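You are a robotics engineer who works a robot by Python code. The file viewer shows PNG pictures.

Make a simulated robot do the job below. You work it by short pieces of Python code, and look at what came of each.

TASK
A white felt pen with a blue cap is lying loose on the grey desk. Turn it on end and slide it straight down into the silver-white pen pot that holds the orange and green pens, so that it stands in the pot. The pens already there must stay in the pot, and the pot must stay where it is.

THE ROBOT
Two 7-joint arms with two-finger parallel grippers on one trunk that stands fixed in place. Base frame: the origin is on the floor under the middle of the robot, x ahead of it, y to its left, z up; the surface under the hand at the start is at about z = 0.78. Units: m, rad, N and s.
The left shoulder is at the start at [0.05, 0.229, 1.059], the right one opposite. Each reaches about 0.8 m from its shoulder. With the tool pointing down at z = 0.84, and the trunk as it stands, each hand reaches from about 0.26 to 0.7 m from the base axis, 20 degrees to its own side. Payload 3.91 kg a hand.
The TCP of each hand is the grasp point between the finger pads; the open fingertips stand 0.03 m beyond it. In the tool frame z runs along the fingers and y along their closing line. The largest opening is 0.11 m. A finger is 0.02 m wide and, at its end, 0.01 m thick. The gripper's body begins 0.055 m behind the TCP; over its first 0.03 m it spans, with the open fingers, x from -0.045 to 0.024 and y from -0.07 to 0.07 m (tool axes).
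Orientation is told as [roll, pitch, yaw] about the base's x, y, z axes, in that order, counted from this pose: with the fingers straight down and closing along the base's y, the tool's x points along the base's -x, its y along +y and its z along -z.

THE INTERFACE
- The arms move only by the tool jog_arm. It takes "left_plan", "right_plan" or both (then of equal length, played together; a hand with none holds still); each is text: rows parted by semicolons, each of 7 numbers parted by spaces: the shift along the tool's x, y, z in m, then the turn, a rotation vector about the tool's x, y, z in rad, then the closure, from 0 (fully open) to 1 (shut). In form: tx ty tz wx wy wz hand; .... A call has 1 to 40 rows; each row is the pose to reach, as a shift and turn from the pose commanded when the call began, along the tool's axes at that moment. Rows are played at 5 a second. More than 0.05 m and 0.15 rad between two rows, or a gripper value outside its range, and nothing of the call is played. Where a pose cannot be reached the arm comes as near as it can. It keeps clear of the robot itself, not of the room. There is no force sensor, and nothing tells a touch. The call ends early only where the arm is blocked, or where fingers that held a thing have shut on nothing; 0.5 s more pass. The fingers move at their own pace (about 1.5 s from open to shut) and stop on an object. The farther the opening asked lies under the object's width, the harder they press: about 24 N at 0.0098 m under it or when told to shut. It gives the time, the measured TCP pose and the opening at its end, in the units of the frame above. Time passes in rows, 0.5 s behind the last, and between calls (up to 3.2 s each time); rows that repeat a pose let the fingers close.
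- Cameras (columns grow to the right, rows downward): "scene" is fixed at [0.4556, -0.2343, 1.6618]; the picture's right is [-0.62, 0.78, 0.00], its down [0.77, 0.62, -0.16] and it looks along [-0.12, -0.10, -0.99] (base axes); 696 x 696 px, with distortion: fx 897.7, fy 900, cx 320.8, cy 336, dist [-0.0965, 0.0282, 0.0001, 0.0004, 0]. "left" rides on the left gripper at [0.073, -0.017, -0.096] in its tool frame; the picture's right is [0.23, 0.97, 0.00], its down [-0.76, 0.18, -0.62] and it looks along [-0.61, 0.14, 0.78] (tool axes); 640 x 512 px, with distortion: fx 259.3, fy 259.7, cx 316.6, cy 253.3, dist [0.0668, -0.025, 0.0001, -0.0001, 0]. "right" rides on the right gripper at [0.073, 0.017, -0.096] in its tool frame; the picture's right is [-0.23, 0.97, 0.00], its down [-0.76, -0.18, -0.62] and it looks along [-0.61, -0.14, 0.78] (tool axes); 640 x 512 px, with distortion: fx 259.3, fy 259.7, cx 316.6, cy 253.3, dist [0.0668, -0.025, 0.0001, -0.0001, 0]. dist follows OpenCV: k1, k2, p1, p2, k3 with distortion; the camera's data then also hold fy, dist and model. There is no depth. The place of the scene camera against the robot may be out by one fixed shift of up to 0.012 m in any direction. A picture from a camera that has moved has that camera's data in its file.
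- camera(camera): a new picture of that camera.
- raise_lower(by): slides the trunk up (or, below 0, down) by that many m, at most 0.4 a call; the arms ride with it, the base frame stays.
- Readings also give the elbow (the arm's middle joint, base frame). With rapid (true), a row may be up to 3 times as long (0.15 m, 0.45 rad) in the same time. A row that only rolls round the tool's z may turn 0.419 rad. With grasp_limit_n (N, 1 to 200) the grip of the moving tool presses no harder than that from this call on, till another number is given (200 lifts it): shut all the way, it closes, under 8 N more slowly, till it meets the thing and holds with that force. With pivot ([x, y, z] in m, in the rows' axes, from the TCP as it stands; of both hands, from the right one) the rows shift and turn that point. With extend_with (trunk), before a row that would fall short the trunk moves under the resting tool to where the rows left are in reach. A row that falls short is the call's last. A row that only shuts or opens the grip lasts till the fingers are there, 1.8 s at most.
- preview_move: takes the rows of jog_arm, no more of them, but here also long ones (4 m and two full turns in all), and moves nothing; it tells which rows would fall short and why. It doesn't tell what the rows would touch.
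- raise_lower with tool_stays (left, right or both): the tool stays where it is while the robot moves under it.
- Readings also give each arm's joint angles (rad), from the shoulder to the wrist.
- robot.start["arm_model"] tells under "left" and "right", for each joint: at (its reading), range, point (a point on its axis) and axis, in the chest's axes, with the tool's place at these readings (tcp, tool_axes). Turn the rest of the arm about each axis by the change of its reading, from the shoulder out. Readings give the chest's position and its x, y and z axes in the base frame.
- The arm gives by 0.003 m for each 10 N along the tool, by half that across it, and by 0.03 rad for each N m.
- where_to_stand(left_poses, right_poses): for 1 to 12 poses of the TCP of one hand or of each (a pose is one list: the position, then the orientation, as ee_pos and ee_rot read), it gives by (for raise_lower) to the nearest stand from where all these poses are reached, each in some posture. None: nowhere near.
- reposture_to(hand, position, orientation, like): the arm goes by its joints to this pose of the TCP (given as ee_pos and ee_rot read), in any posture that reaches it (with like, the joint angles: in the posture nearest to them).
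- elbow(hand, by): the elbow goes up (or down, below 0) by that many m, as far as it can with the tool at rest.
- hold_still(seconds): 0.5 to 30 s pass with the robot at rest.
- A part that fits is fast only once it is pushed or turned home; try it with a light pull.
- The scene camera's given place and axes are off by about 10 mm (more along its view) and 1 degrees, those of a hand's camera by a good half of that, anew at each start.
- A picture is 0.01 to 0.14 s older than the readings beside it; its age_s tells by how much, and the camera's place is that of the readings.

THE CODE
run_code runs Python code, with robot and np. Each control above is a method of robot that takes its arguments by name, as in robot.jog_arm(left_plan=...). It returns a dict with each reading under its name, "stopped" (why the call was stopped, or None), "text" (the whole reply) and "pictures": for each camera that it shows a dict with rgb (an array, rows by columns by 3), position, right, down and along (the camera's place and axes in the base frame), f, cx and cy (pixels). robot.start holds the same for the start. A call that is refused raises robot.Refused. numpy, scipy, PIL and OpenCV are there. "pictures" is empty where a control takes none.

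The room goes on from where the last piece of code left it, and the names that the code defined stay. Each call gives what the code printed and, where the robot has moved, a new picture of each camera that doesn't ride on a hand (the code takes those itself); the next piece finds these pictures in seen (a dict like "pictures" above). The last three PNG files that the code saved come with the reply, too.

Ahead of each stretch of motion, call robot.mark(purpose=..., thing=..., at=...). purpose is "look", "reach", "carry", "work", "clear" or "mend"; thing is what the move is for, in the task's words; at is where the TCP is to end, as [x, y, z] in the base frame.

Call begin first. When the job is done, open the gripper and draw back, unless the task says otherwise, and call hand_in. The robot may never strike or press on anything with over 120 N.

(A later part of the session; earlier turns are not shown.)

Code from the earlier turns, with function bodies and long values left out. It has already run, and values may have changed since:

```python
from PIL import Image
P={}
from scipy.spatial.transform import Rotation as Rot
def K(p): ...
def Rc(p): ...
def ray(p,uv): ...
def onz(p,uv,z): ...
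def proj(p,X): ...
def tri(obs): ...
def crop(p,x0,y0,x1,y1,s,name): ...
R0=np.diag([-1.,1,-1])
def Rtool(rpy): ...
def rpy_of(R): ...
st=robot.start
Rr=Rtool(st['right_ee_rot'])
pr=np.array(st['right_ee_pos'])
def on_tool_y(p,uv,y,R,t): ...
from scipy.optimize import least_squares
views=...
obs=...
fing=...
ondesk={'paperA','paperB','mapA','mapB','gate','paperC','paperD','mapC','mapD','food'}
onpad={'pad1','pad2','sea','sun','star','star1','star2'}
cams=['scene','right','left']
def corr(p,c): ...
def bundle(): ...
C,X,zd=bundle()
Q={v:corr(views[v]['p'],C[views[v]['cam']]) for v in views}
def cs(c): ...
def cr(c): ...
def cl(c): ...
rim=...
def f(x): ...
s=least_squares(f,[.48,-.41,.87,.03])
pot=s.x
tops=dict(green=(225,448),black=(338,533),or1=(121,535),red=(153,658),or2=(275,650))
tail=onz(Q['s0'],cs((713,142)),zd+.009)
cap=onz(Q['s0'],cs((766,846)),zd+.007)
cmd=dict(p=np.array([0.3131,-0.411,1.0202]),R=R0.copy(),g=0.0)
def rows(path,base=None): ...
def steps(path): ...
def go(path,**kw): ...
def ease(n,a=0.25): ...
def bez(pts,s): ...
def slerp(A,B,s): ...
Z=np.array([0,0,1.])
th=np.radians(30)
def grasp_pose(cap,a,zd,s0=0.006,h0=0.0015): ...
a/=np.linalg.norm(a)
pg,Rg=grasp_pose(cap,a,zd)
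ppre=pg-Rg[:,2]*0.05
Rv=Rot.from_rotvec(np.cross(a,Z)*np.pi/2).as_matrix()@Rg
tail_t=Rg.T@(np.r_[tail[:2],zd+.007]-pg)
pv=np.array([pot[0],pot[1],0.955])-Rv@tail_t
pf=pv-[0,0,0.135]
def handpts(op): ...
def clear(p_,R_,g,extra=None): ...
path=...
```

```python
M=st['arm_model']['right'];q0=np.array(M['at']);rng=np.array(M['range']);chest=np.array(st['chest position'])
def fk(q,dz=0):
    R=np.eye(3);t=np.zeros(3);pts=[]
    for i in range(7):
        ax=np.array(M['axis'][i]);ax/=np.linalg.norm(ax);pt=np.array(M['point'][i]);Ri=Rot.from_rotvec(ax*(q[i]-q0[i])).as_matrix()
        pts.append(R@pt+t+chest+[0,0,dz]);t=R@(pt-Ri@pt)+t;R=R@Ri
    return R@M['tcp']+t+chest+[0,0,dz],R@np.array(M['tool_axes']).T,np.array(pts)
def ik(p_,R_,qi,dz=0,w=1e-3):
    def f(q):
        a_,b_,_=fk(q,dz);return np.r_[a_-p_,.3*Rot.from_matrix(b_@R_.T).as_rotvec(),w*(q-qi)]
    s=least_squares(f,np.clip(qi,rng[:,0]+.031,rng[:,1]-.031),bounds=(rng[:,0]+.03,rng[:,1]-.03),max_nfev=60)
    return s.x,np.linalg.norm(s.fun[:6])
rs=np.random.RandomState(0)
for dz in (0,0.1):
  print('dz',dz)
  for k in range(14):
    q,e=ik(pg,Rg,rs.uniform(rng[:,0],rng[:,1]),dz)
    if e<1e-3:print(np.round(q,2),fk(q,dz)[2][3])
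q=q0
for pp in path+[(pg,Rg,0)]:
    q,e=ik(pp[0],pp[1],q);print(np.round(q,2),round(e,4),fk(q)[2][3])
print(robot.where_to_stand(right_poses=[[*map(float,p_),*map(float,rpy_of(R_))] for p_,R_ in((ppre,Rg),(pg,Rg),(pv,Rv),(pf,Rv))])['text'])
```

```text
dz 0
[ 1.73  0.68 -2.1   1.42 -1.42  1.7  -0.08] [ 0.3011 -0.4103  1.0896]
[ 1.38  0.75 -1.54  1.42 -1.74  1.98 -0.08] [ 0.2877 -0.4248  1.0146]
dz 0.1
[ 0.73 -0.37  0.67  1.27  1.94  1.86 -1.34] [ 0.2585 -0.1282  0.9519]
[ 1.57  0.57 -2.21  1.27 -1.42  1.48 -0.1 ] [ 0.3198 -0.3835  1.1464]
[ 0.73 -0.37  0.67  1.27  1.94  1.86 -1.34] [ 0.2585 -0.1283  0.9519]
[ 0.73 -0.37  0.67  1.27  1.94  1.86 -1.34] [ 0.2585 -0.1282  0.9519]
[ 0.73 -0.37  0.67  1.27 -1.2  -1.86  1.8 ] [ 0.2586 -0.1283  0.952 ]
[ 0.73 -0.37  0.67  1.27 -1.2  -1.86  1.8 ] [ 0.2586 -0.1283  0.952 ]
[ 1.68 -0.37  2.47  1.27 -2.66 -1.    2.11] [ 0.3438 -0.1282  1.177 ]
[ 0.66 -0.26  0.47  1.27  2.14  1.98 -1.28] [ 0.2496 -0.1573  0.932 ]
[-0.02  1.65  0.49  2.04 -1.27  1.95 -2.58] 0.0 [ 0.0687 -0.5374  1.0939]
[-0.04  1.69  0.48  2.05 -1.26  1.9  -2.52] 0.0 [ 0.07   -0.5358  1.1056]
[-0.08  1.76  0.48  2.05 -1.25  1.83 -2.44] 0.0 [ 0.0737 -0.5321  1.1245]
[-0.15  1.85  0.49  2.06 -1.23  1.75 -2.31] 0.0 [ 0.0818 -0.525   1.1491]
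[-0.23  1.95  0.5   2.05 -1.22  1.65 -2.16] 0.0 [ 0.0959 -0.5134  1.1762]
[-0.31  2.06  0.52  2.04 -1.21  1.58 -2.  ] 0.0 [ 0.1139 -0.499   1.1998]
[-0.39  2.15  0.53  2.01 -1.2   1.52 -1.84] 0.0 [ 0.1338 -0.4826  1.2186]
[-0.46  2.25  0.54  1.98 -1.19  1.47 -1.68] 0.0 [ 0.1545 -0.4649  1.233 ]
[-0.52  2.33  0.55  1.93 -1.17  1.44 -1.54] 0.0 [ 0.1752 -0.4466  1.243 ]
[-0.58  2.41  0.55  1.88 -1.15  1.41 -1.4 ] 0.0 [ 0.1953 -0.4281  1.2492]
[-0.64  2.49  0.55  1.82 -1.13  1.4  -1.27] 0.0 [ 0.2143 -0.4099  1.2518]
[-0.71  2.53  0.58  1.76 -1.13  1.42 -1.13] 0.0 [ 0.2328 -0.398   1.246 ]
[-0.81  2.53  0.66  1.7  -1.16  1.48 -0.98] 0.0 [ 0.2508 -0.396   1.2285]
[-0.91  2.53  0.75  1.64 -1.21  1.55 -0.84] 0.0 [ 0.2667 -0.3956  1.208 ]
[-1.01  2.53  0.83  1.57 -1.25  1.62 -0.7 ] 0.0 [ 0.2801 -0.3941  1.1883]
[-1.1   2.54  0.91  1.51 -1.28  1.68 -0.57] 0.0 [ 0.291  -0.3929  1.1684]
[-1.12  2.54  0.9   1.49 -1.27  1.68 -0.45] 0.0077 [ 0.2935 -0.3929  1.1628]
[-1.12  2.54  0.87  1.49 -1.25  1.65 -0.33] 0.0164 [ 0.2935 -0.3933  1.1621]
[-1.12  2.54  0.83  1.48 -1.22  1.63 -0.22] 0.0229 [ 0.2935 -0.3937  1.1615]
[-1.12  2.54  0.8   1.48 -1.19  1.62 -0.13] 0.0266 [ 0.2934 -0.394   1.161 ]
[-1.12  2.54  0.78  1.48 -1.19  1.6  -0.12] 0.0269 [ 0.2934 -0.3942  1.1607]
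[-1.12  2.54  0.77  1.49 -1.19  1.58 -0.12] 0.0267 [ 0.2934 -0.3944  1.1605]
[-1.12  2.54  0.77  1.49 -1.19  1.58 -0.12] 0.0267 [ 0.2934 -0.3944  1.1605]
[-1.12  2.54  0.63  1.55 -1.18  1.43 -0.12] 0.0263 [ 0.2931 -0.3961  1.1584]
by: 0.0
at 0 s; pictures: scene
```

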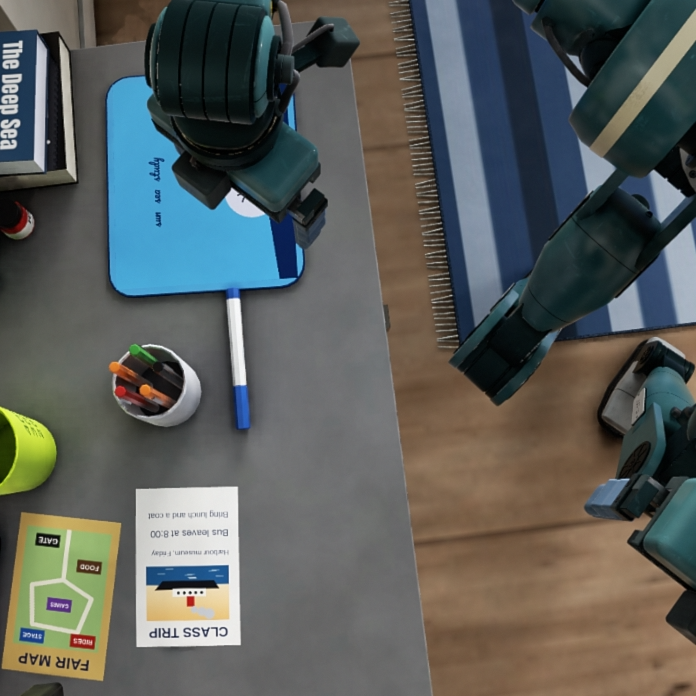

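```python
qg,e=ik(pg,Rg,np.array([1.73,.68,-2.1,1.42,-1.42,1.7,-.08]))
for back,up in((0.05,0),(0.05,0.04),(0.08,0.06)):
  for like in ([1.73,.68,-2.1,1.42,-1.42,1.7,-.08],[2.1,.5,-2.45,1.42,-1.2,1.6,-.08]):
    pp=pg-Rg[:,2]*back+Z*up
    q1,e=ik(pp,Rg,np.array(like));print(back,up,pp,np.round(q1,2),e)
    for s in np.linspace(0,1,11):
        a_,b_,J=fk(q0+(q1-q0)*s);print('   ',a_,np.round(rpy_of(b_),2),np.round(clear(a_,b_,0),3),J[3])
```

```text
0.05 0 [ 0.4805 -0.3006  0.8563] [ 1.79  0.62 -2.06  1.36 -1.37  1.78 -0.11] 8.903180777316915e-07
    [ 0.3135 -0.4113  1.02  ] [-0.  0. -0.] [0.142 0.209] [ 0.0684 -0.5378  1.0904]
    [ 0.3213 -0.4176  0.9848] [ 0.11  0.09 -0.31] [0.108 0.166] [ 0.0705 -0.5392  1.0575]
    [ 0.3342 -0.4101  0.9483] [ 0.15  0.23 -0.57] [0.069 0.127] [ 0.0836 -0.5364  1.0269]
    [ 0.351  -0.3901  0.9141] [ 0.11  0.37 -0.81] [0.017 0.096] [ 0.1065 -0.5293  1.0019]
    [ 0.3694 -0.3611  0.8849] [-0.03  0.46 -1.05] [0.    0.071] [ 0.1369 -0.5183  0.9852]
    [ 0.3874 -0.3281  0.8618] [-0.21  0.46 -1.28] [0.    0.038] [ 0.1721 -0.5035  0.979 ]
    [ 0.4036 -0.2975  0.8446] [-0.37  0.36 -1.49] [0.    0.012] [ 0.2088 -0.4857  0.9841]
    [ 0.419  -0.2753  0.8332] [-0.46  0.16 -1.66] [ 0.026 -0.004] [ 0.2438 -0.4652  1.0006]
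    [ 0.4355 -0.2667  0.8287] [-0.45 -0.09 -1.82] [ 0.043 -0.008] [ 0.2738 -0.4429  1.0278]
    [ 0.4558 -0.275   0.8344] [-0.31 -0.35 -2.04] [0.036 0.005] [ 0.2963 -0.4191  1.0639]
    [ 0.4805 -0.3006  0.8563] [ 0.   -0.52 -2.38] [0.013 0.045] [ 0.3093 -0.3945  1.1068]
0.05 0 [ 0.4805 -0.3006  0.8563] [ 1.97  0.49 -2.41  1.36 -1.12  1.59 -0.17] 1.2458666238285979e-06
    [ 0.3135 -0.4113  1.02  ] [-0.  0. -0.] [0.142 0.209] [ 0.0684 -0.5378  1.0904]
    [ 0.3219 -0.4102  0.9788] [ 0.15  0.11 -0.29] [0.111 0.158] [ 0.0716 -0.5391  1.0535]
    [ 0.3364 -0.3918  0.9384] [ 0.22  0.28 -0.52] [0.062 0.113] [ 0.0881 -0.535   1.0198]
    [ 0.3542 -0.3589  0.903 ] [ 0.18  0.46 -0.72] [0.021 0.081] [ 0.1162 -0.5257  0.9938]
    [ 0.3716 -0.3171  0.8745] [ 0.03  0.59 -0.94] [0.01  0.062] [ 0.1526 -0.5114  0.9791]
    [ 0.386  -0.2743  0.8525] [-0.2   0.6  -1.19] [0.018 0.031] [ 0.1931 -0.4929  0.9779]
    [ 0.3971 -0.2394  0.835 ] [-0.41  0.49 -1.41] [0.049 0.002] [ 0.2333 -0.4709  0.9909]
    [ 0.4083 -0.2204  0.8216] [-0.53  0.26 -1.58] [ 0.078 -0.019] [ 0.2687 -0.4463  1.0174]
    [ 0.4243 -0.2235  0.8151] [-0.52 -0.04 -1.74] [ 0.087 -0.024] [ 0.2957 -0.42    1.0556]
    [ 0.4488 -0.251   0.8231] [-0.36 -0.34 -1.98] [ 0.057 -0.009] [ 0.3112 -0.3925  1.1026]
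    [ 0.4805 -0.3006  0.8563] [ 0.   -0.52 -2.38] [0.013 0.045] [ 0.3133 -0.3645  1.155 ]
0.05 0.04 [ 0.4805 -0.3006  0.8963] [ 1.86  0.63 -2.04  1.36 -1.33  1.86 -0.12] 1.038452733340343e-06
    [ 0.3135 -0.4113  1.02  ] [-0.  0. -0.] [0.142 0.209] [ 0.0684 -0.5378  1.0904]
    [ 0.3204 -0.4178  0.9874] [ 0.11  0.09 -0.3 ] [0.109 0.169] [ 0.0705 -0.5392  1.058 ]
    [ 0.3328 -0.4105  0.9539] [ 0.15  0.22 -0.56] [0.075 0.132] [ 0.0839 -0.5365  1.028 ]
    [ 0.3497 -0.3911  0.9231] [ 0.11  0.36 -0.79] [0.026 0.104] [ 0.1072 -0.5296  1.0039]
    [ 0.3687 -0.363   0.8977] [-0.02  0.46 -1.02] [0.    0.085] [ 0.1383 -0.5187  0.9886]
    [ 0.3875 -0.331   0.8787] [-0.2   0.46 -1.25] [0.    0.056] [ 0.1739 -0.5042  0.9842]
    [ 0.4049 -0.3012  0.8659] [-0.36  0.36 -1.46] [0.003 0.034] [ 0.2107 -0.4866  0.9916]
    [ 0.4213 -0.2794  0.8592] [-0.45  0.16 -1.63] [0.026 0.022] [ 0.245  -0.4665  1.0109]
    [ 0.4385 -0.2704  0.8596] [-0.44 -0.09 -1.8 ] [0.042 0.023] [ 0.2737 -0.4444  1.0409]
    [ 0.4582 -0.2774  0.8701] [-0.31 -0.34 -2.02] [0.037 0.041] [ 0.2941 -0.421   1.0797]
    [ 0.4805 -0.3006  0.8963] [ 0.   -0.52 -2.38] [0.013 0.085] [ 0.3039 -0.3966  1.1248]
0.05 0.04 [ 0.4805 -0.3006  0.8963] [ 2.05  0.5  -2.4   1.36 -1.1   1.66 -0.19] 1.2328558133178343e-06
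    [ 0.3135 -0.4113  1.02  ] [-0.  0. -0.] [0.142 0.209] [ 0.0684 -0.5378  1.0904]
    [ 0.3211 -0.4104  0.9814] [ 0.15  0.11 -0.28] [0.112 0.161] [ 0.0715 -0.5391  1.0539]
    [ 0.3353 -0.3925  0.944 ] [ 0.22  0.27 -0.51] [0.068 0.119] [ 0.0885 -0.5351  1.021 ]
    [ 0.3534 -0.3603  0.9119] [ 0.19  0.45 -0.7 ] [0.024 0.09 ] [ 0.1172 -0.526   0.9961]
    [ 0.3716 -0.3196  0.8873] [ 0.04  0.57 -0.91] [0.013 0.074] [ 0.1542 -0.5119  0.9831]
    [ 0.3872 -0.2781  0.8693] [-0.18  0.59 -1.15] [0.016 0.049] [ 0.195  -0.4937  0.9842]
    [ 0.3998 -0.2441  0.8562] [-0.39  0.48 -1.37] [0.044 0.024] [ 0.2349 -0.4721  1.    ]
    [ 0.4123 -0.2255  0.8475] [-0.51  0.25 -1.54] [0.074 0.008] [ 0.2692 -0.4478  1.0296]
    [ 0.429 -0.228  0.846] [-0.51 -0.04 -1.72] [0.086 0.007] [ 0.294  -0.4218  1.0708]
    [ 0.4525 -0.2537  0.8589] [-0.35 -0.34 -1.97] [0.058 0.027] [ 0.3063 -0.3947  1.1203]
    [ 0.4805 -0.3006  0.8963] [ 0.   -0.52 -2.38] [0.013 0.085] [ 0.3041 -0.367   1.1744]
0.08 0.06 [ 0.4914 -0.2903  0.9422] [ 1.92  0.58 -2.01  1.29 -1.3   1.94 -0.15] 1.9356302701062345e-06
    [ 0.3135 -0.4113  1.02  ] [-0.  0. -0.] [0.142 0.209] [ 0.0684 -0.5378  1.0904]
    [ 0.3202 -0.4189  0.9893] [ 0.12  0.09 -0.3 ] [0.109 0.17 ] [ 0.0707 -0.5392  1.0566]
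    [ 0.3332 -0.4122  0.9576] [ 0.17  0.23 -0.56] [0.078 0.135] [ 0.0853 -0.5361  1.0256]
    [ 0.3514 -0.3927  0.9291] [ 0.12  0.38 -0.78] [0.032 0.11 ] [ 0.1106 -0.5284  1.0012]
    [ 0.3723 -0.364   0.9068] [-0.    0.48 -1.  ] [0.    0.095] [ 0.1439 -0.5165  0.9867]
    [ 0.3932 -0.3312  0.8918] [-0.19  0.48 -1.23] [0.    0.069] [ 0.1817 -0.5006  0.9842]
    [ 0.4127 -0.3004  0.8839] [-0.36  0.38 -1.44] [0.007 0.052] [ 0.22   -0.4814  0.9946]
    [ 0.431  -0.2772  0.8828] [-0.46  0.18 -1.61] [0.032 0.045] [ 0.2549 -0.4594  1.0176]
    [ 0.4497 -0.2665  0.8897] [-0.45 -0.08 -1.77] [0.05  0.053] [ 0.2829 -0.4353  1.0517]
    [ 0.47   -0.2708  0.9078] [-0.31 -0.34 -2.01] [0.052 0.078] [ 0.301  -0.4096  1.0946]
    [ 0.4914 -0.2903  0.9422] [ 0.   -0.52 -2.38] [0.027 0.131] [ 0.3071 -0.383   1.1432]
0.08 0.06 [ 0.4914 -0.2903  0.9422] [ 2.1   0.46 -2.37  1.29 -1.06  1.76 -0.23] 2.176137829235137e-06
    [ 0.3135 -0.4113  1.02  ] [-0.  0. -0.] [0.142 0.209] [ 0.0684 -0.5378  1.0904]
    [ 0.3207 -0.4118  0.9833] [ 0.15  0.11 -0.28] [0.112 0.162] [ 0.0718 -0.5391  1.0529]
    [ 0.3354 -0.3947  0.9478] [ 0.23  0.28 -0.5 ] [0.07  0.122] [ 0.0898 -0.5347  1.0192]
    [ 0.3547 -0.363   0.9182] [ 0.2   0.46 -0.69] [0.025 0.095] [ 0.1202 -0.5249  0.9944]
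    [ 0.3748 -0.3225  0.8966] [ 0.05  0.59 -0.89] [0.009 0.083] [ 0.1591 -0.5099  0.9825]
    [ 0.3926 -0.2808  0.8825] [-0.18  0.61 -1.12] [0.016 0.063] [ 0.2015 -0.4905  0.9856]
    [ 0.4076 -0.2463  0.8742] [-0.4   0.5  -1.34] [0.042 0.042] [ 0.2422 -0.4674  1.0042]
    [ 0.4224 -0.2265  0.8711] [-0.52  0.27 -1.52] [0.076 0.031] [ 0.2762 -0.4415  1.0372]
    [ 0.4409 -0.2267  0.8762] [-0.52 -0.04 -1.69] [0.091 0.037] [ 0.2994 -0.4137  1.0818]
    [ 0.465  -0.2488  0.8967] [-0.36 -0.34 -1.95] [0.07  0.065] [ 0.3088 -0.3848  1.1343]
    [ 0.4914 -0.2903  0.9422] [ 0.   -0.52 -2.38] [0.027 0.131] [ 0.3025 -0.3552  1.1903]
at 0 s; pictures: none, as the robot has not moved
```

```python
def approach(c1,rdelay,n=26,tdelay=None):
    out=[]
    for s in ease(n,.15):
        u=np.clip((s-rdelay)/(1-rdelay),0,1)
        if rdelay>0:
            e_=0.12;u=(u*u/(2*e_) if u<e_ else u-e_/2)/(1-e_/2)
        if tdelay is None:R_=slerp(cmd['R'],Rg,u)
        else:
            v=np.clip((s-tdelay)/(1-tdelay),0,1);r_=rpy_of(Rg);R_=Rtool([0,r_[1]*v*v*(3-2*v),r_[2]*u])
        out.append((bez([cmd['p'],c1,ppre-Rg[:,2]*0.05,ppre],s),R_,0.66*min(1,s*1.5)))
    return out
for c1 in ([0.40,-0.31,1.0],[0.32,-0.33,0.88],[0.38,-0.30,0.88],[0.31,-0.38,0.85]):
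  for rd,td in ((0,None),(0.2,None),(0.2,0.4),(0.3,None)):
    pa=approach(c1,rd,26,td);cl_=np.array([clear(*q) for q in pa]).min(0)
    t=robot.preview_move(right_plan=rows(pa+[(pg,Rg,.66),(pg+[0,0,.08],Rg,1),(pv+[-.03,.06,0],Rv,1),(pv,Rv,1),(pf,Rv,1)]))['text']
    print(c1,rd,td,np.round(steps(pa),3),cl_,t[:200])
```

```text
[0.4, -0.31, 1.0] 0 None [0.017 0.109] [0.024  0.0446] right hand would fall short: row 22, 23, 24, 25, 26, 27 (row 22: joint 1, 2 at its end (1 is at the shoulder); short by 0.009 m and 0.105 rad; another posture of the arm reaches the last pose; with ex
[0.4, -0.31, 1.0] 0.2 None [0.017 0.145] [0.024  0.0446] right hand would fall short: row 22, 23, 24, 25, 26, 27 (row 22: joint 1, 2 at its end (1 is at the shoulder); short by 0.006 m and 0.105 rad; another posture of the arm reaches the last pose; with ex
[0.4, -0.31, 1.0] 0.2 0.4 [0.017 0.155] [0.024  0.0446] right hand would fall short: row 23, 24, 25, 26, 27 (row 23: joint 1, 2 at its end (1 is at the shoulder); short by 0.007 m and 0.14 rad; another posture of the arm reaches the last pose; with extend_
[0.4, -0.31, 1.0] 0.3 None [0.017 0.166] [0.024  0.0446] right hand would fall short: row 22, 23, 24, 25, 26, 27 (row 22: joint 1, 2 at its end (1 is at the shoulder); short by 0.004 m and 0.07 rad; another posture of the arm reaches the last pose; with ext
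[0.32, -0.33, 0.88] 0 None [0.018 0.109] [0.024  0.0446] right hand would fall short: row 22, 23, 24, 25, 26, 27 (row 22: joint 1, 2 at its end (1 is at the shoulder); short by 0.006 m and 0.105 rad; another posture of the arm reaches the last pose; with ex
[0.32, -0.33, 0.88] 0.2 None [0.018 0.145] [0.024  0.0446] right hand would fall short: row 22, 23, 24, 25, 26, 27 (row 22: joint 1, 2 at its end (1 is at the shoulder); short by 0.004 m and 0.087 rad; another posture of the arm reaches the last pose; with ex
[0.32, -0.33, 0.88] 0.2 0.4 [0.018 0.155] [0.024  0.0446] right hand would fall short: row 23, 24, 25, 26, 27 (row 23: joint 1, 2 at its end (1 is at the shoulder); short by 0.006 m and 0.14 rad; another posture of the arm reaches the last pose; with extend_
[0.32, -0.33, 0.88] 0.3 None [0.018 0.166] [0.024  0.0446] right hand would fall short: row 22, 23, 24, 25, 26, 27 (row 22: joint 1, 2 at its end (1 is at the shoulder); short by 0.003 m and 0.035 rad; another posture of the arm reaches the last pose; with ex
[0.38, -0.3, 0.88] 0 None [0.022 0.109] [0.024  0.0446] right hand would fall short: row 21, 22, 23, 24, 25, 26, 27 (row 21: joint 1, 2 at its end (1 is at the shoulder); short by 0.003 m and 0.052 rad; another posture of the arm reaches the last pose; wit
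[0.38, -0.3, 0.88] 0.2 None [0.022 0.145] [0.024  0.0446] right hand would fall short: row 22, 23, 24, 25, 26, 27 (row 22: joint 1, 2 at its end (1 is at the shoulder); short by 0.005 m and 0.105 rad; another posture of the arm reaches the last pose; with ex
[0.38, -0.3, 0.88] 0.2 0.4 [0.022 0.155] [0.024  0.0446] right hand would fall short: row 23, 24, 25, 26, 27 (row 23: joint 1, 2 at its end (1 is at the shoulder); short by 0.006 m and 0.14 rad; another posture of the arm reaches the last pose; with extend_
[0.38, -0.3, 0.88] 0.3 None [0.022 0.166] [0.024  0.0446] right hand would fall short: row 22, 23, 24, 25, 26, 27 (row 22: joint 1, 2 at its end (1 is at the shoulder); short by 0.004 m and 0.087 rad; another posture of the arm reaches the last pose; with ex
[0.31, -0.38, 0.85] 0 None [0.018 0.109] [0.024  0.0446] right hand would fall short: row 22, 23, 24, 25, 26, 27 (row 22: joint 1, 2 at its end (1 is at the shoulder); short by 0.006 m and 0.087 rad; another posture of the arm reaches the last pose; with ex
[0.31, -0.38, 0.85] 0.2 None [0.018 0.145] [0.024  0.0446] right hand would fall short: row 22, 23, 24, 25, 26, 27 (row 22: joint 1, 2 at its end (1 is at the shoulder); short by 0.004 m and 0.052 rad; another posture of the arm reaches the last pose; with ex
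[0.31, -0.38, 0.85] 0.2 0.4 [0.018 0.155] [0.0228 0.0446] right hand would fall short: row 23, 24, 25, 26, 27 (row 23: joint 1, 2 at its end (1 is at the shoulder); short by 0.006 m and 0.14 rad; another posture of the arm reaches the last pose; with extend_
[0.31, -0.38, 0.85] 0.3 None [0.018 0.166] [0.024  0.0446] right hand would fall short: row 23, 24, 25, 26, 27 (row 23: joint 1, 2 at its end (1 is at the shoulder); short by 0.006 m and 0.175 rad; another posture of the arm reaches the last pose; with extend
at 0 s; pictures: scene
```

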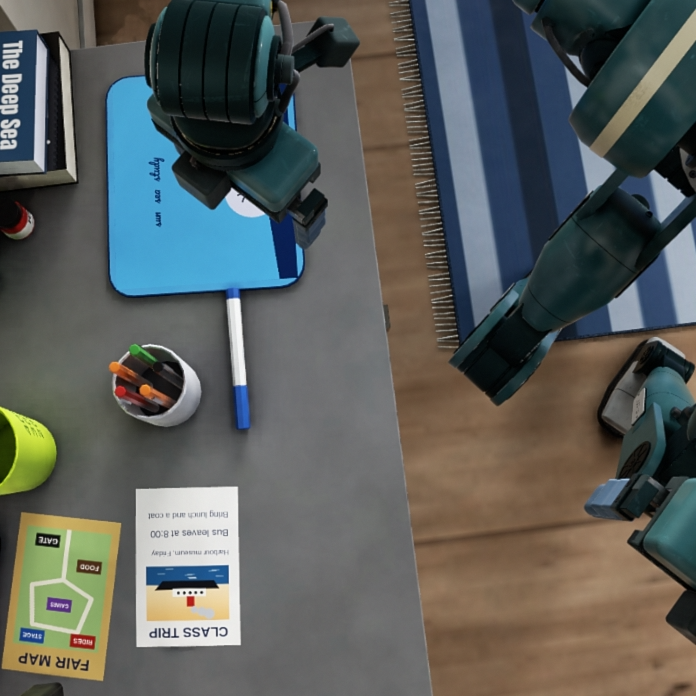

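```python
res=[]
for pp in ([0.38,-0.35,0.98],[0.40,-0.32,0.96],[0.43,-0.30,0.95],[0.45,-0.28,0.94],[0.43,-0.30,0.99]):
  pp=np.array(pp)
  for yaw,pit in ((-1.2,0),(-1.2,-.26),(-1.8,-.2),(-1.8,-.4),(-2.38,0),(-2.38,-.26),(-2.38,-.52)):
    for q1t in (0.9,1.2,1.5):
        R_=Rtool([0,pit,yaw])
        def f(q):
            a_,b_,_=fk(q);return np.r_[a_-pp,.3*Rot.from_matrix(b_@R_.T).as_rotvec(),.01*(q[0]-q1t)]
        s=least_squares(f,[q1t,1,.4-q1t*1.3,1.8,-1.6,1.8,-2.6-yaw],bounds=(rng[:,0]+.08,rng[:,1]-.08),max_nfev=50);q1=s.x
        if np.linalg.norm(s.fun[:6])>1e-3:continue
        L=[fk(q0+(q1-q0)*u) for u in np.linspace(0,1,15)];A=np.array([l[0] for l in L]);cl_=np.array([clear(l[0],l[1],0) for l in L]).min(0)
        d=(pp-A[0])/np.linalg.norm(pp-A[0]);dev=np.linalg.norm(np.cross(A-A[0],d),axis=1).max()
        res.append((pp,yaw,pit,q1,cl_,dev,pp[2]-A[:,2].min()))
for r_ in res:
    if r_[4][0]>0.035 and r_[6]<0.035:print(r_[0],r_[1],r_[2],np.round(r_[3],2),np.round(r_[4],3),round(r_[5],3),round(r_[6],3))
```

```text
[ 0.38 -0.35  0.98] -1.2 0 [ 1.51  1.28 -1.13  1.98 -1.43  1.93 -1.22] [0.043 0.159] 0.026 0.006
[ 0.38 -0.35  0.98] -1.2 0 [ 1.51  1.28 -1.13  1.98 -1.43  1.93 -1.22] [0.043 0.159] 0.026 0.006
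[ 0.38 -0.35  0.98] -1.2 0 [ 1.52  1.28 -1.14  1.98 -1.42  1.93 -1.22] [0.043 0.159] 0.026 0.006
[ 0.38 -0.35  0.98] -1.2 -0.26 [ 1.8   1.25 -1.47  2.11 -1.58  1.93 -1.13] [0.037 0.156] 0.031 0.012
[ 0.38 -0.35  0.98] -1.2 -0.26 [ 1.81  1.25 -1.47  2.1  -1.58  1.93 -1.13] [0.037 0.156] 0.031 0.012
[ 0.4  -0.32  0.96] -1.2 0 [ 1.38  1.16 -1.04  1.96 -1.5   1.93 -1.15] [0.06  0.141] 0.034 0.005
[ 0.4  -0.32  0.96] -1.2 0 [ 1.39  1.16 -1.04  1.96 -1.5   1.93 -1.15] [0.06  0.141] 0.034 0.005
[ 0.4  -0.32  0.96] -1.2 0 [ 1.5   1.18 -1.18  1.96 -1.47  1.88 -1.15] [0.063 0.14 ] 0.032 0.004
[ 0.4  -0.32  0.96] -1.2 -0.26 [ 1.64  1.14 -1.37  2.07 -1.64  1.93 -1.05] [0.056 0.137] 0.038 0.011
[ 0.4  -0.32  0.96] -1.2 -0.26 [ 1.65  1.14 -1.37  2.07 -1.64  1.93 -1.05] [0.056 0.138] 0.038 0.011
[ 0.4  -0.32  0.96] -1.2 -0.26 [ 1.65  1.14 -1.37  2.07 -1.64  1.93 -1.05] [0.056 0.138] 0.038 0.011
[ 0.43 -0.3   0.95] -1.2 0 [ 1.37  1.04 -1.05  1.87 -1.57  1.93 -1.14] [0.053 0.127] 0.043 0.007
[ 0.43 -0.3   0.95] -1.2 0 [ 1.37  1.04 -1.05  1.87 -1.57  1.93 -1.14] [0.053 0.127] 0.043 0.007
[ 0.43 -0.3   0.95] -1.2 0 [ 1.5   1.07 -1.22  1.87 -1.52  1.86 -1.14] [0.056 0.127] 0.04 0.007
[ 0.43 -0.3   0.95] -1.2 -0.26 [ 1.58  1.02 -1.34  1.97 -1.7   1.93 -1.04] [0.056 0.125] 0.047 0.014
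[ 0.43 -0.3   0.95] -1.2 -0.26 [ 1.58  1.02 -1.34  1.97 -1.7   1.93 -1.04] [0.056 0.125] 0.047 0.014
[ 0.43 -0.3   0.95] -1.2 -0.26 [ 1.59  1.02 -1.34  1.97 -1.7   1.93 -1.04] [0.056 0.125] 0.047 0.014
[ 0.43 -0.3   0.95] -1.8 -0.2 [ 1.67  0.99 -1.45  1.86 -1.55  1.93 -0.49] [0.038 0.119] 0.047 0.015
[ 0.43 -0.3   0.95] -1.8 -0.2 [ 1.67  0.99 -1.45  1.86 -1.55  1.93 -0.49] [0.038 0.119] 0.047 0.015
[ 0.43 -0.3   0.95] -1.8 -0.2 [ 1.67  0.99 -1.45  1.86 -1.55  1.93 -0.49] [0.038 0.119] 0.047 0.015
[ 0.45 -0.28  0.94] -1.2 0 [ 1.35  0.95 -1.05  1.81 -1.62  1.93 -1.13] [0.041 0.115] 0.051 0.009
[ 0.45 -0.28  0.94] -1.2 0 [ 1.35  0.95 -1.05  1.81 -1.62  1.93 -1.13] [0.041 0.115] 0.051 0.009
[ 0.45 -0.28  0.94] -1.2 0 [ 1.5   0.99 -1.25  1.81 -1.55  1.83 -1.12] [0.042 0.115] 0.047 0.008
[ 0.45 -0.28  0.94] -1.2 -0.26 [ 1.54  0.93 -1.32  1.9  -1.74  1.93 -1.03] [0.042 0.113] 0.055 0.015
[ 0.45 -0.28  0.94] -1.2 -0.26 [ 1.54  0.93 -1.32  1.9  -1.74  1.93 -1.03] [0.042 0.113] 0.055 0.015
[ 0.45 -0.28  0.94] -1.2 -0.26 [ 1.54  0.93 -1.33  1.9  -1.74  1.93 -1.03] [0.043 0.113] 0.055 0.015
[ 0.43 -0.3   0.99] -1.2 0 [ 1.61  1.05 -1.23  1.83 -1.45  1.93 -1.14] [0.062 0.147] 0.041 0.023
[ 0.43 -0.3   0.99] -1.2 0 [ 1.61  1.05 -1.23  1.83 -1.45  1.93 -1.14] [0.062 0.147] 0.041 0.023
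[ 0.43 -0.3   0.99] -1.2 0 [ 1.61  1.05 -1.23  1.83 -1.45  1.93 -1.14] [0.062 0.147] 0.041 0.023
[ 0.43 -0.3   0.99] -1.2 -0.26 [ 1.8   1.01 -1.48  1.93 -1.58  1.93 -1.06] [0.069 0.142] 0.047 0.031
[ 0.43 -0.3   0.99] -1.2 -0.26 [ 1.8   1.01 -1.48  1.93 -1.58  1.93 -1.06] [0.069 0.143] 0.047 0.031
[ 0.43 -0.3   0.99] -1.2 -0.26 [ 1.81  1.01 -1.48  1.93 -1.58  1.93 -1.06] [0.07  0.143] 0.047 0.031
[ 0.43 -0.3   0.99] -1.8 -0.2 [ 1.88  0.97 -1.59  1.82 -1.44  1.93 -0.5 ] [0.044 0.142] 0.048 0.034
[ 0.43 -0.3   0.99] -1.8 -0.2 [ 1.88  0.97 -1.6   1.82 -1.44  1.93 -0.5 ] [0.044 0.142] 0.048 0.034
[ 0.43 -0.3   0.99] -1.8 -0.2 [ 1.88  0.97 -1.6   1.82 -1.44  1.93 -0.5 ] [0.044 0.142] 0.048 0.034
at 0 s; pictures: none, as the robot has not moved
```

```python
pm=np.array([0.40,-0.32,0.96]);Rm=Rtool([0,-0.18,-1.2])
qm,e=ik(pm,Rm,np.array([1.7,1.16,-1.45,2.02,-1.5,1.86,-1.1]));print(qm,e)
robot.mark(purpose='reach',thing='white felt pen with a blue cap',at=[float(v) for v in pg])
r=robot.reposture_to(hand='right',position=pm.tolist(),orientation=[0,-0.18,-1.2],like=qm.tolist());print(r['text'])
cmd.update(p=pm.copy(),R=Rm.copy())
last=r
def snap(name,cam='right'):
    r_=robot.camera(camera=cam);p_=r_['pictures'][cam];v=dict(cam=cam,p=p_)
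    if cam=='right':v.update(R=Rtool(last['right_ee_rot']),t=np.array(last['right_ee_pos']))
    views[name]=v;return p_
p=snap('r1');crop(p,0,0,640,400,2,'r.png')
path=[(bez([pm,[0.45,-0.29,0.945],ppre-Rg[:,2]*0.04,ppre],s),slerp(Rm,Rg,s),0.66*min(1,s*1.1)) for s in ease(12,.22)]
print(steps(path),np.array([clear(*q) for q in path]).T)
print(robot.preview_move(right_plan=rows(path+[(pg,Rg,.66),(pg+[0,0,.08],Rg,1),(pv+[-.03,.06,0],Rv,1),(pv,Rv,1),(pf,Rv,1)]))['text'])
```

```text
[ 1.7191  1.1616 -1.4468  2.0406 -1.5598  1.8625 -1.0811] 2.686344186687041e-07
clock: 3.8
left_ee_pos: [0.3524, -0.0166, 1.1041]
left_ee_rot: [-0.003, 0.0, 0.0]
left_width: 0.11
left_joint angles: [1.939, 0.162, -1.222, 1.597, -1.166, 1.943, -1.564]
left_elbow: [0.3366, 0.2608, 1.1772]
right_ee_pos: [0.4002, -0.3198, 0.9589]
right_ee_rot: [0.001, -0.184, -1.2]
right_width: 0.1102
right_joint angles: [1.707, 1.161, -1.433, 2.04, -1.566, 1.868, -1.084]
right_elbow: [0.1911, -0.5066, 1.0813]
trunk travel left (down, up): [-0.279, 0.224]
chest position: [0.0005, -0.0002, 1.0594]
chest axes: [[1.0, 0.0, 0.0], [0.0, 1.0, 0.0], [0.0, 0.0, 1.0]]
(np.float64(0.018182980888244445), 0.13078116394985584) [[0.0577 0.0561 0.054  0.0521 0.0502 0.048  0.0453 0.042  0.0382 0.0333
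  0.0265 0.024 ]
 [0.1467 0.1425 0.1345 0.1243 0.1129 0.1008 0.0883 0.0757 0.0634 0.0527
  0.0465 0.0446]]
every row is in reach
at 4 s; pictures: scene, r.png
```

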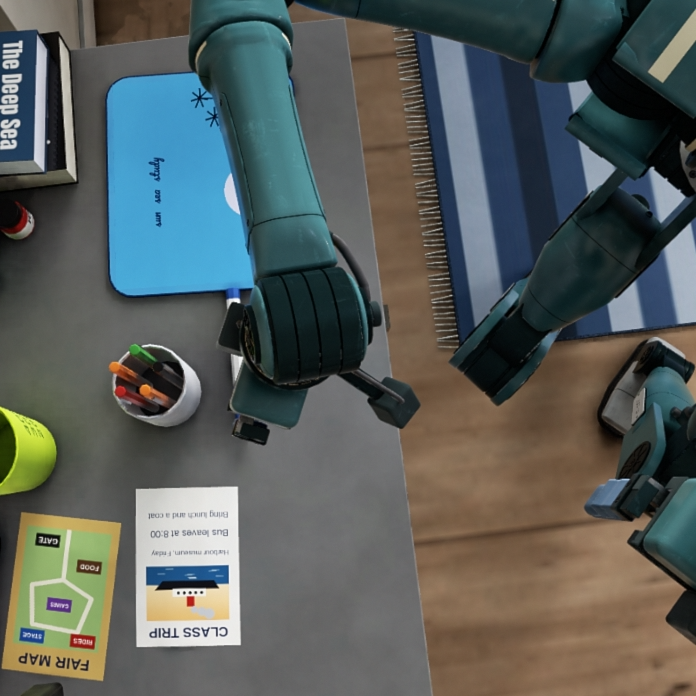

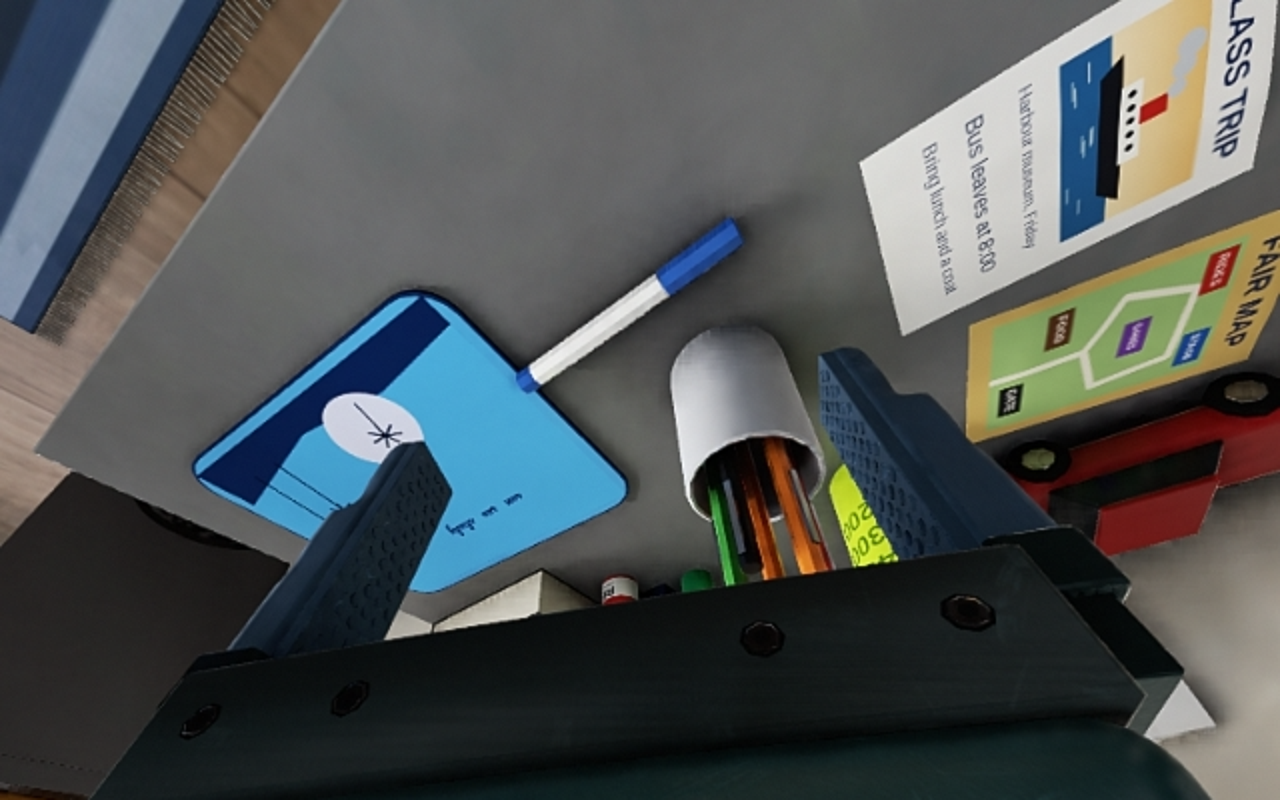

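```python
obs['r1']={k:(u/2,v/2) for k,(u,v) in dict(paperA=(860,162),paperB=(902,336),paperC=(1253,168),mapA=(969,325),gate=(1011,400.5),food=(1060,330),pad1=(449,324),pad2=(421,296),sea=(488,511),sun=(513,499),star=(385,434),ptail=(533,378),pcap=(663,284)).items()}
obs['s0'].update(paperC=(546/4,396+1004/4),paperD=(964/4,396+996/4),food=(357/4,396+685/4))
obs['r0'].update(star=(763/3,297/3))
C,X,zd=bundle()
Q={v:corr(views[v]['p'],C[views[v]['cam']]) for v in views}
tail=onz(Q['s0'],cs((713,142)),zd+.009);cap=onz(Q['s0'],cs((766,846)),zd+.007);print(tail,cap,onz(Q['r1'],(738/2-.5,229/2-.5),zd+.008))
a=cap-tail;a[2]=0;a/=np.linalg.norm(a)
pg,Rg=grasp_pose(cap,a,zd);ppre=pg-Rg[:,2]*0.05
path=[(bez([pm,[0.45,-0.29,0.945],ppre-Rg[:,2]*0.04,ppre],s),slerp(Rm,Rg,s),0.66*min(1,s*1.1)) for s in ease(12,.22)]
print(pg,steps(path))
if abs(zd-.7807)<.006 and np.linalg.norm(pg-[0.4624,-0.3179,0.813])<.008:
    robot.mark(purpose='reach',thing='white felt pen with a blue cap',at=[float(v) for v in pg])
    last=go(path);p=snap('r2');crop(p,0,0,640,400,2,'r.png');p=snap('l2','left');crop(p,0,0,220,200,5,'l.png')
```

```text
cost 21.377934575064124 n 161 max 4.447624401652433
{'scene': array([ 0.0097,  0.0039,  0.0002,  0.0043, -0.0043,  0.0045]), 'right': array([ 0.0058,  0.0022, -0.0015,  0.001 , -0.0063,  0.0007]), 'left': array([-0.0045,  0.0031,  0.002 ,  0.0034, -0.0004, -0.0073])}
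zd,w,zt [0.7794 0.0094 0.0299] [0.0016 0.0003 0.001 ]
bk1 [ 0.3889 -0.6276  0.8616] [0.0011 0.0014 0.002 ]
bk2 [ 0.288  -0.7146  0.8642] [0.0012 0.0019 0.0019]
bk3 [ 0.3723 -0.6152  0.779 ] [0.0009 0.0014 0.0025]
dot [ 0.3628 -0.6463  0.8255] [0.001  0.0014 0.0021]
food [ 0.6582 -0.3536  0.7797] [0.0012 0.0011 0.0016]
gate [ 0.6644 -0.4017  0.7798] [0.0011 0.0012 0.0016]
mapA [ 0.6059 -0.3563  0.7796] [0.0009 0.0009 0.0016]
mapB [ 0.6604 -0.4401  0.7796] [0.001  0.0013 0.0016]
off [ 0.6598 -0.0264  0.7995] [0.0025 0.0013 0.0027]
org [ 0.6679 -0.0534  0.8008] [0.0025 0.0012 0.0026]
pad1 [ 0.3222 -0.3866  0.7825] [0.0005 0.0006 0.0016]
pad2 [ 0.3102 -0.3735  0.7817] [0.0006 0.0006 0.0016]
paperA [ 0.5078 -0.2898  0.7797] [0.0008 0.0006 0.0016]
paperB [ 0.5719 -0.3659  0.7797] [0.0008 0.0008 0.0016]
paperC [ 0.6867 -0.2701  0.7796] [0.0016 0.001  0.0016]
pcap [ 0.4306 -0.3487  0.7873] [0.0005 0.0006 0.0017]
ptail [ 0.3673 -0.4089  0.7881] [0.0005 0.0008 0.0019]
sea [ 0.3322 -0.5388  0.7823] [0.0007 0.0009 0.0017]
star [ 0.273  -0.4701  0.7815] [0.0007 0.0008 0.0018]
sun [ 0.3506 -0.5224  0.7824] [0.0006 0.0008 0.0017]
[ 0.3598 -0.416   0.7884] [ 0.4614 -0.3199  0.7864] [ 0.4606 -0.3195  0.7874]
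[ 0.4619 -0.3193  0.8116] (np.float64(0.018173472532187096), 0.13105657637109006)
clock: 6.6
left_ee_pos: [0.3524, -0.0165, 1.1041]
left_ee_rot: [-0.003, 0.0, 0.0]
left_width: 0.11
left_joint angles: [1.939, 0.162, -1.222, 1.597, -1.166, 1.943, -1.564]
left_elbow: [0.3366, 0.2608, 1.1772]
right_ee_pos: [0.4793, -0.3022, 0.8544]
right_ee_rot: [0.002, -0.526, -2.383]
right_width: 0.0377
right_joint angles: [1.731, 0.642, -1.967, 1.358, -1.426, 1.833, -0.094]
right_elbow: [0.3083, -0.3991, 1.0953]
right joints allow a turn about the tool's z of: [3.142, -2.793]
trunk travel left (down, up): [-0.279, 0.224]
chest position: [0.0005, -0.0001, 1.0596]
chest axes: [[1.0, 0.0, -0.0001], [0.0, 1.0, -0.0001], [0.0001, 0.0001, 1.0]]
stopped None err [-0.0008 -0.0001 -0.0005] [-0.0029  0.0006  0.0016]
at 7 s; pictures: scene, r.png, l.png
```

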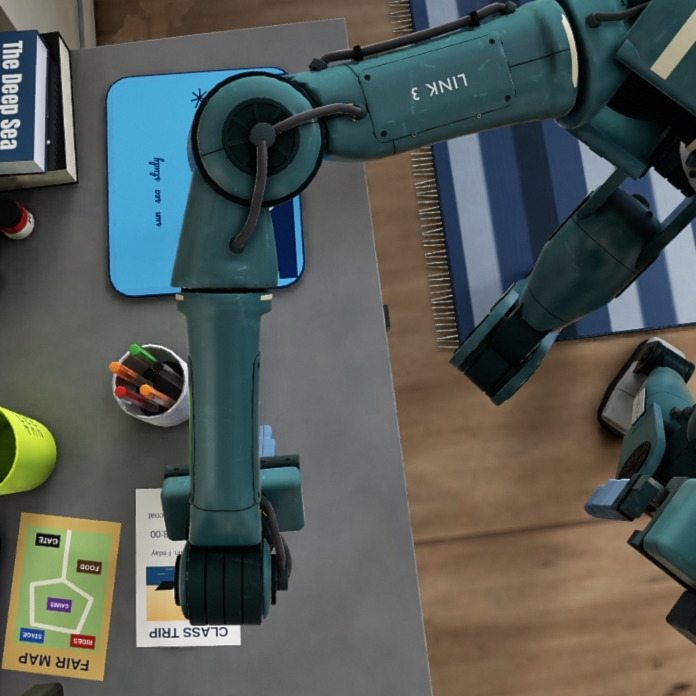

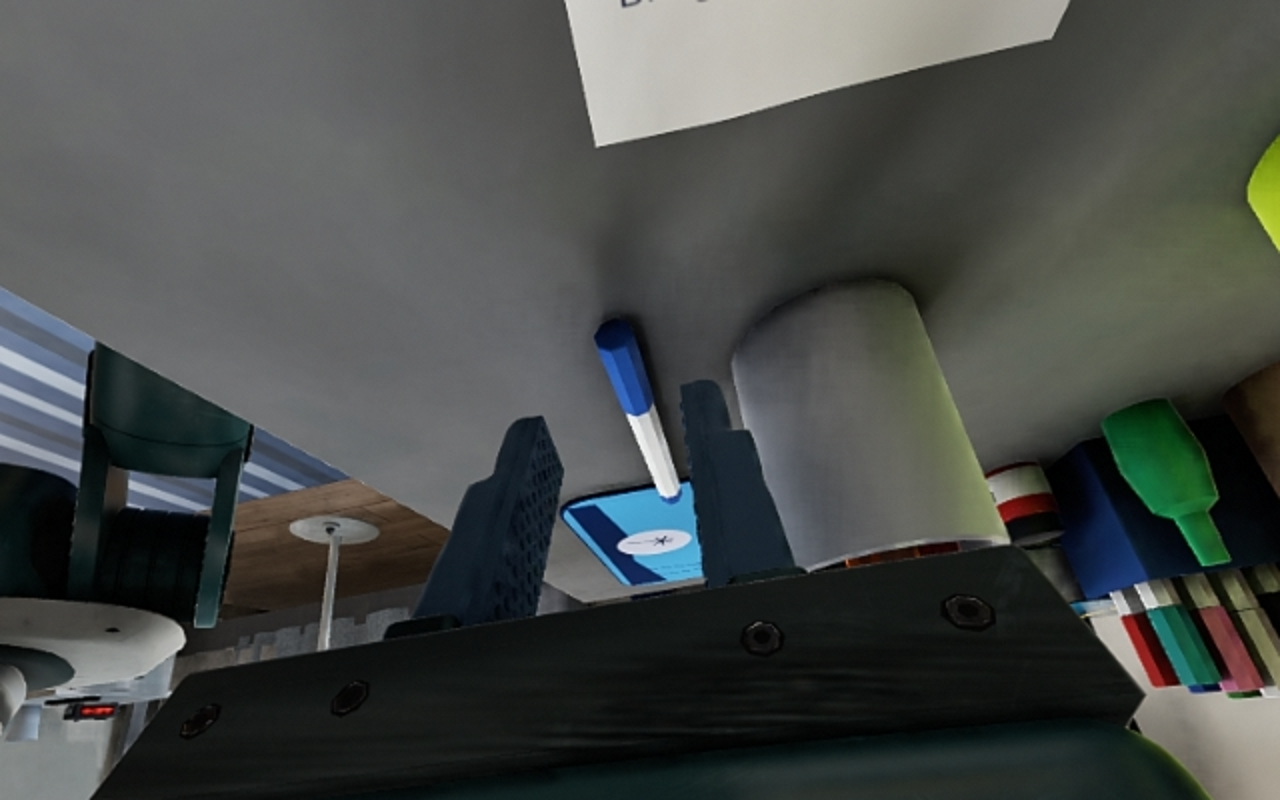

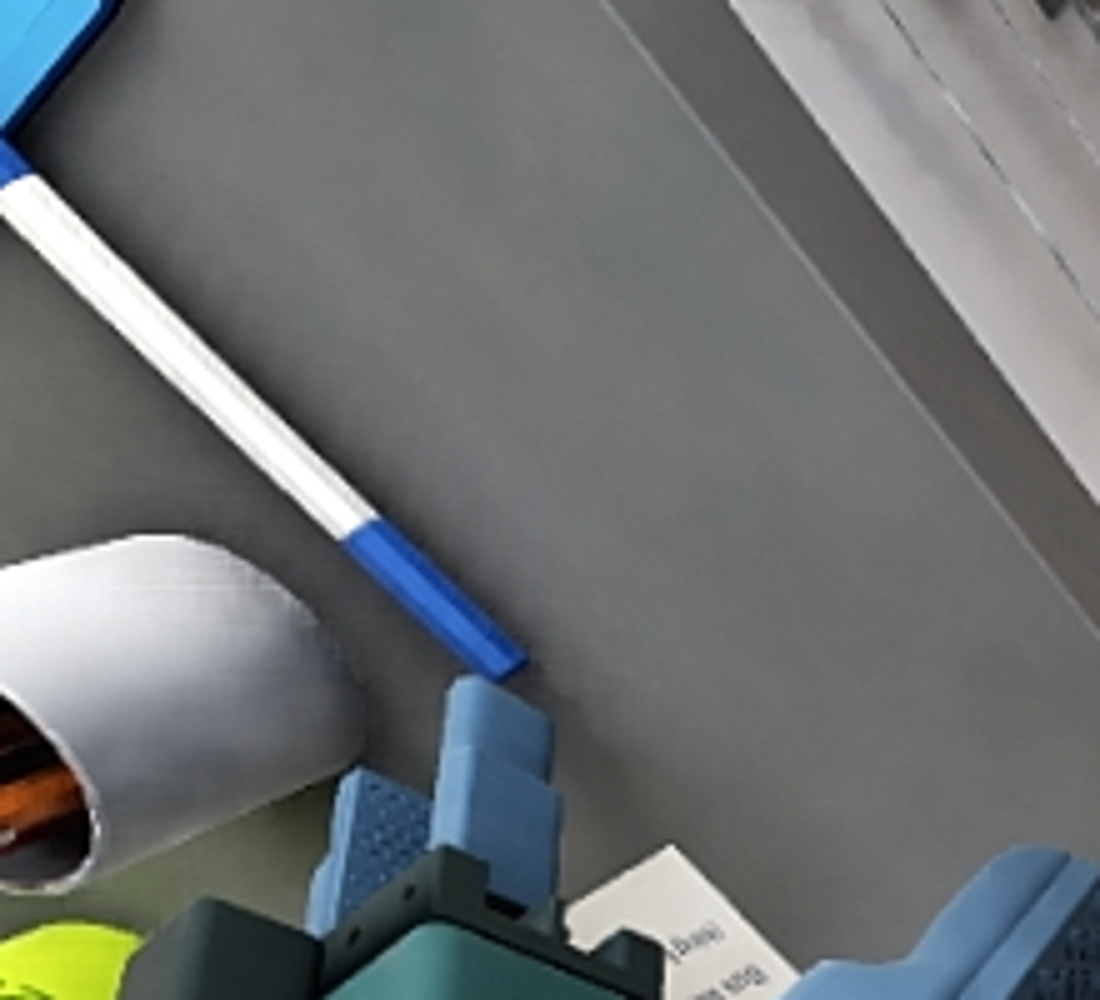

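```python
obs['r2']={k:(u/2,v/2) for k,(u,v) in dict(paperA=(596.5,147),paperB=(1052,39),star=(661,541),pad2=(568,508),pad1=(598,505),capend=(613,336)).items()}
obs['s0']['capend']=(90+766/5,260+845/5);obs['r1']['capend']=(736.5/2,228.5/2)
hw=last['right_width']/2
fing+=[('r2',(543/2,416/2),1,-hw),('r2',(563.5/2,470/2),-1,-hw),('r2',(681/2,386/2),1,hw)]
C,X,zd=bundle()
Q={v:corr(views[v]['p'],C[views[v]['cam']]) for v in views}
v=views['r2']
print('tips in left cam',(proj(Q['l2'],[v['t']+v['R']@[x,y,.03] for x in(-.0095,.0095) for y in(-hw,hw)])+.5)*5)
print((proj(Q['r2'],[X['capend'],X['pcap'],X['ptail']])+.5)*2)
im=views['r2']['p']['rgb'][140:270,250:390];Image.fromarray((255*(im/255.)**.6).astype('uint8')).resize((140*7,130*7),Image.BICUBIC).save('r.png')
```

```text
cost 29.72062298378564 n 183 max 3.740749114942446
{'scene': array([ 0.0134,  0.0056,  0.0013,  0.0068, -0.0084,  0.0018]), 'right': array([ 0.0055,  0.0023, -0.0024, -0.0008, -0.0047, -0.0015]), 'left': array([-0.0045,  0.0039,  0.0014,  0.0049,  0.0001, -0.0081])}
zd,w,zt [0.7809 0.0093 0.029 ] [0.001  0.0002 0.0013]
bk1 [ 0.3894 -0.627   0.863 ] [0.0011 0.0013 0.0019]
bk2 [ 0.2888 -0.7145  0.8653] [0.001  0.0019 0.0019]
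bk3 [ 0.3728 -0.6149  0.7804] [0.0008 0.0013 0.0023]
capend [ 0.4603 -0.3198  0.7872] [0.0005 0.0004 0.001 ]
dot [ 0.3634 -0.646   0.8268] [0.0009 0.0013 0.002 ]
food [ 0.6572 -0.3526  0.7813] [0.001  0.0008 0.001 ]
gate [ 0.6636 -0.4006  0.7814] [0.0009 0.0009 0.001 ]
mapA [ 0.6051 -0.3554  0.7812] [0.0008 0.0007 0.001 ]
mapB [ 0.6598 -0.439   0.7812] [0.0009 0.0009 0.001 ]
off [ 0.658  -0.0263  0.8013] [0.0021 0.0013 0.002 ]
org [ 0.6662 -0.0532  0.8027] [0.0021 0.0012 0.002 ]
pad1 [ 0.3223 -0.3868  0.7834] [0.0005 0.0005 0.0011]
pad2 [ 0.3101 -0.3738  0.7822] [0.0005 0.0005 0.0012]
paperA [ 0.5073 -0.2895  0.7811] [0.0005 0.0004 0.0009]
paperB [ 0.5705 -0.3647  0.7816] [0.0006 0.0006 0.001 ]
paperC [ 0.6853 -0.2692  0.7812] [0.0012 0.0008 0.001 ]
pcap [ 0.4303 -0.3483  0.7888] [0.0005 0.0005 0.0013]
ptail [ 0.3672 -0.4088  0.7895] [0.0005 0.0007 0.0016]
sea [ 0.3326 -0.5387  0.7838] [0.0006 0.0008 0.0013]
star [ 0.2732 -0.4699  0.7829] [0.0006 0.0009 0.0011]
sun [ 0.3509 -0.5222  0.7839] [0.0005 0.0007 0.0012]
tips in left cam [[450.5412 688.9759]
 [365.1505 762.1421]
 [534.2933 735.7214]
 [449.9621 804.0185]]
[[612.6185 335.7326]
 [637.9801 406.0325]
 [669.7166 489.4361]]
at 7 s; pictures: r.png
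```

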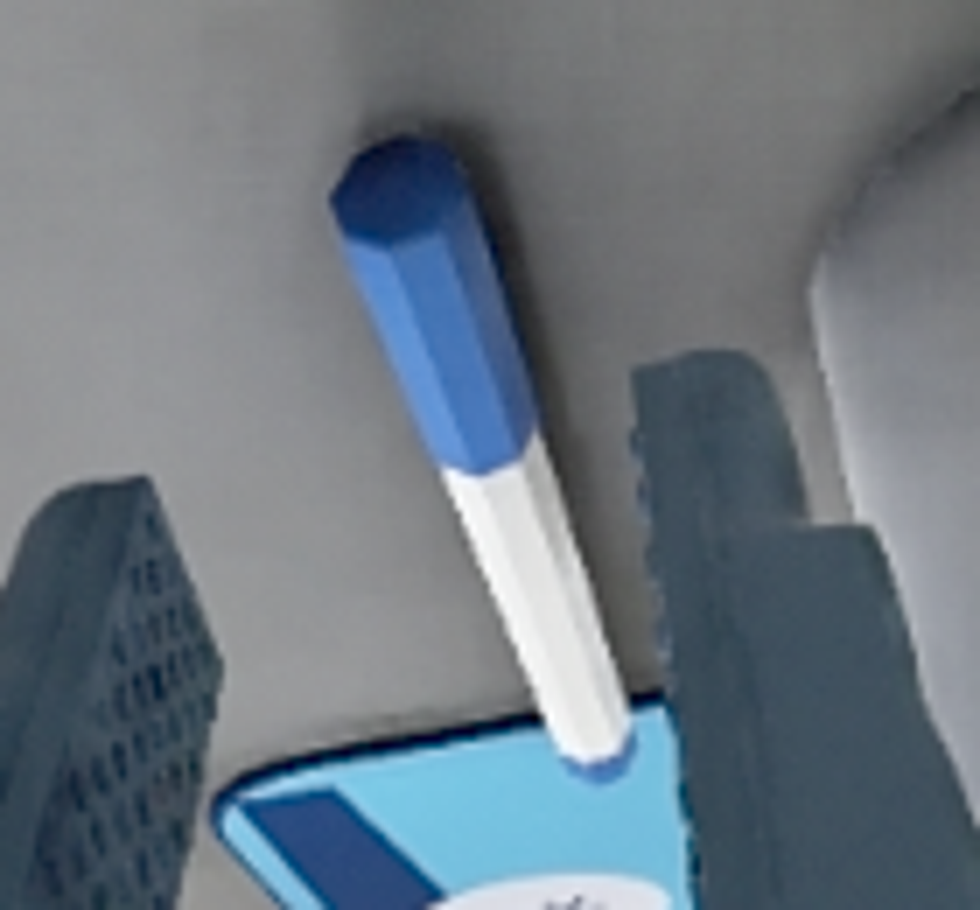

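```python
cap=X['capend'].copy();a=cap-X['ptail'];a[2]=0;a/=np.linalg.norm(a);zd=0.7805
pg,Rg=grasp_pose(cap,a,zd,s0=0.0055,h0=0.0015);print(pg,rpy_of(Rg))
robot.mark(purpose='reach',thing='white felt pen with a blue cap',at=[float(v) for v in pg])
p_0,R_0=cmd['p'].copy(),cmd['R'].copy()
path=[(p_0+(pg-p_0)*s,slerp(R_0,Rg,s),0.66+0.08*s) for s in ease(6,.4)]+[(pg,Rg,1.0)]
last=go(path)
p=snap('r3');Image.fromarray((255*(p['rgb'][120:330,220:430]/255.)**.6).astype('uint8')).resize((840,840),Image.BICUBIC).save('r.png');p=snap('l3','left');crop(p,0,0,220,200,4,'l.png')
```

```text
[ 0.4612 -0.3189  0.8127] [ 0.     -0.5236 -2.3786]
clock: 8.6
left_ee_pos: [0.3523, -0.0166, 1.1041]
left_ee_rot: [-0.003, 0.0, 0.0]
left_width: 0.11
left_joint angles: [1.939, 0.162, -1.222, 1.597, -1.166, 1.943, -1.564]
left_elbow: [0.3366, 0.2608, 1.1772]
right_ee_pos: [0.4607, -0.3196, 0.8138]
right_ee_rot: [0.002, -0.526, -2.381]
right_width: 0.0131
right_joint angles: [1.67, 0.71, -1.995, 1.428, -1.48, 1.752, -0.077]
right_elbow: [0.2957, -0.4172, 1.0773]
right joints allow a turn about the tool's z of: [3.142, -2.793]
trunk travel left (down, up): [-0.279, 0.224]
chest position: [0.0005, -0.0002, 1.0596]
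chest axes: [[1.0, 0.0, 0.0], [0.0, 1.0, 0.0], [0.0, 0.0, 1.0]]
stopped None err [-0.0005 -0.0007  0.0011] [-0.0029  0.0005 -0.0014]
at 9 s; pictures: scene, r.png, l.png
```

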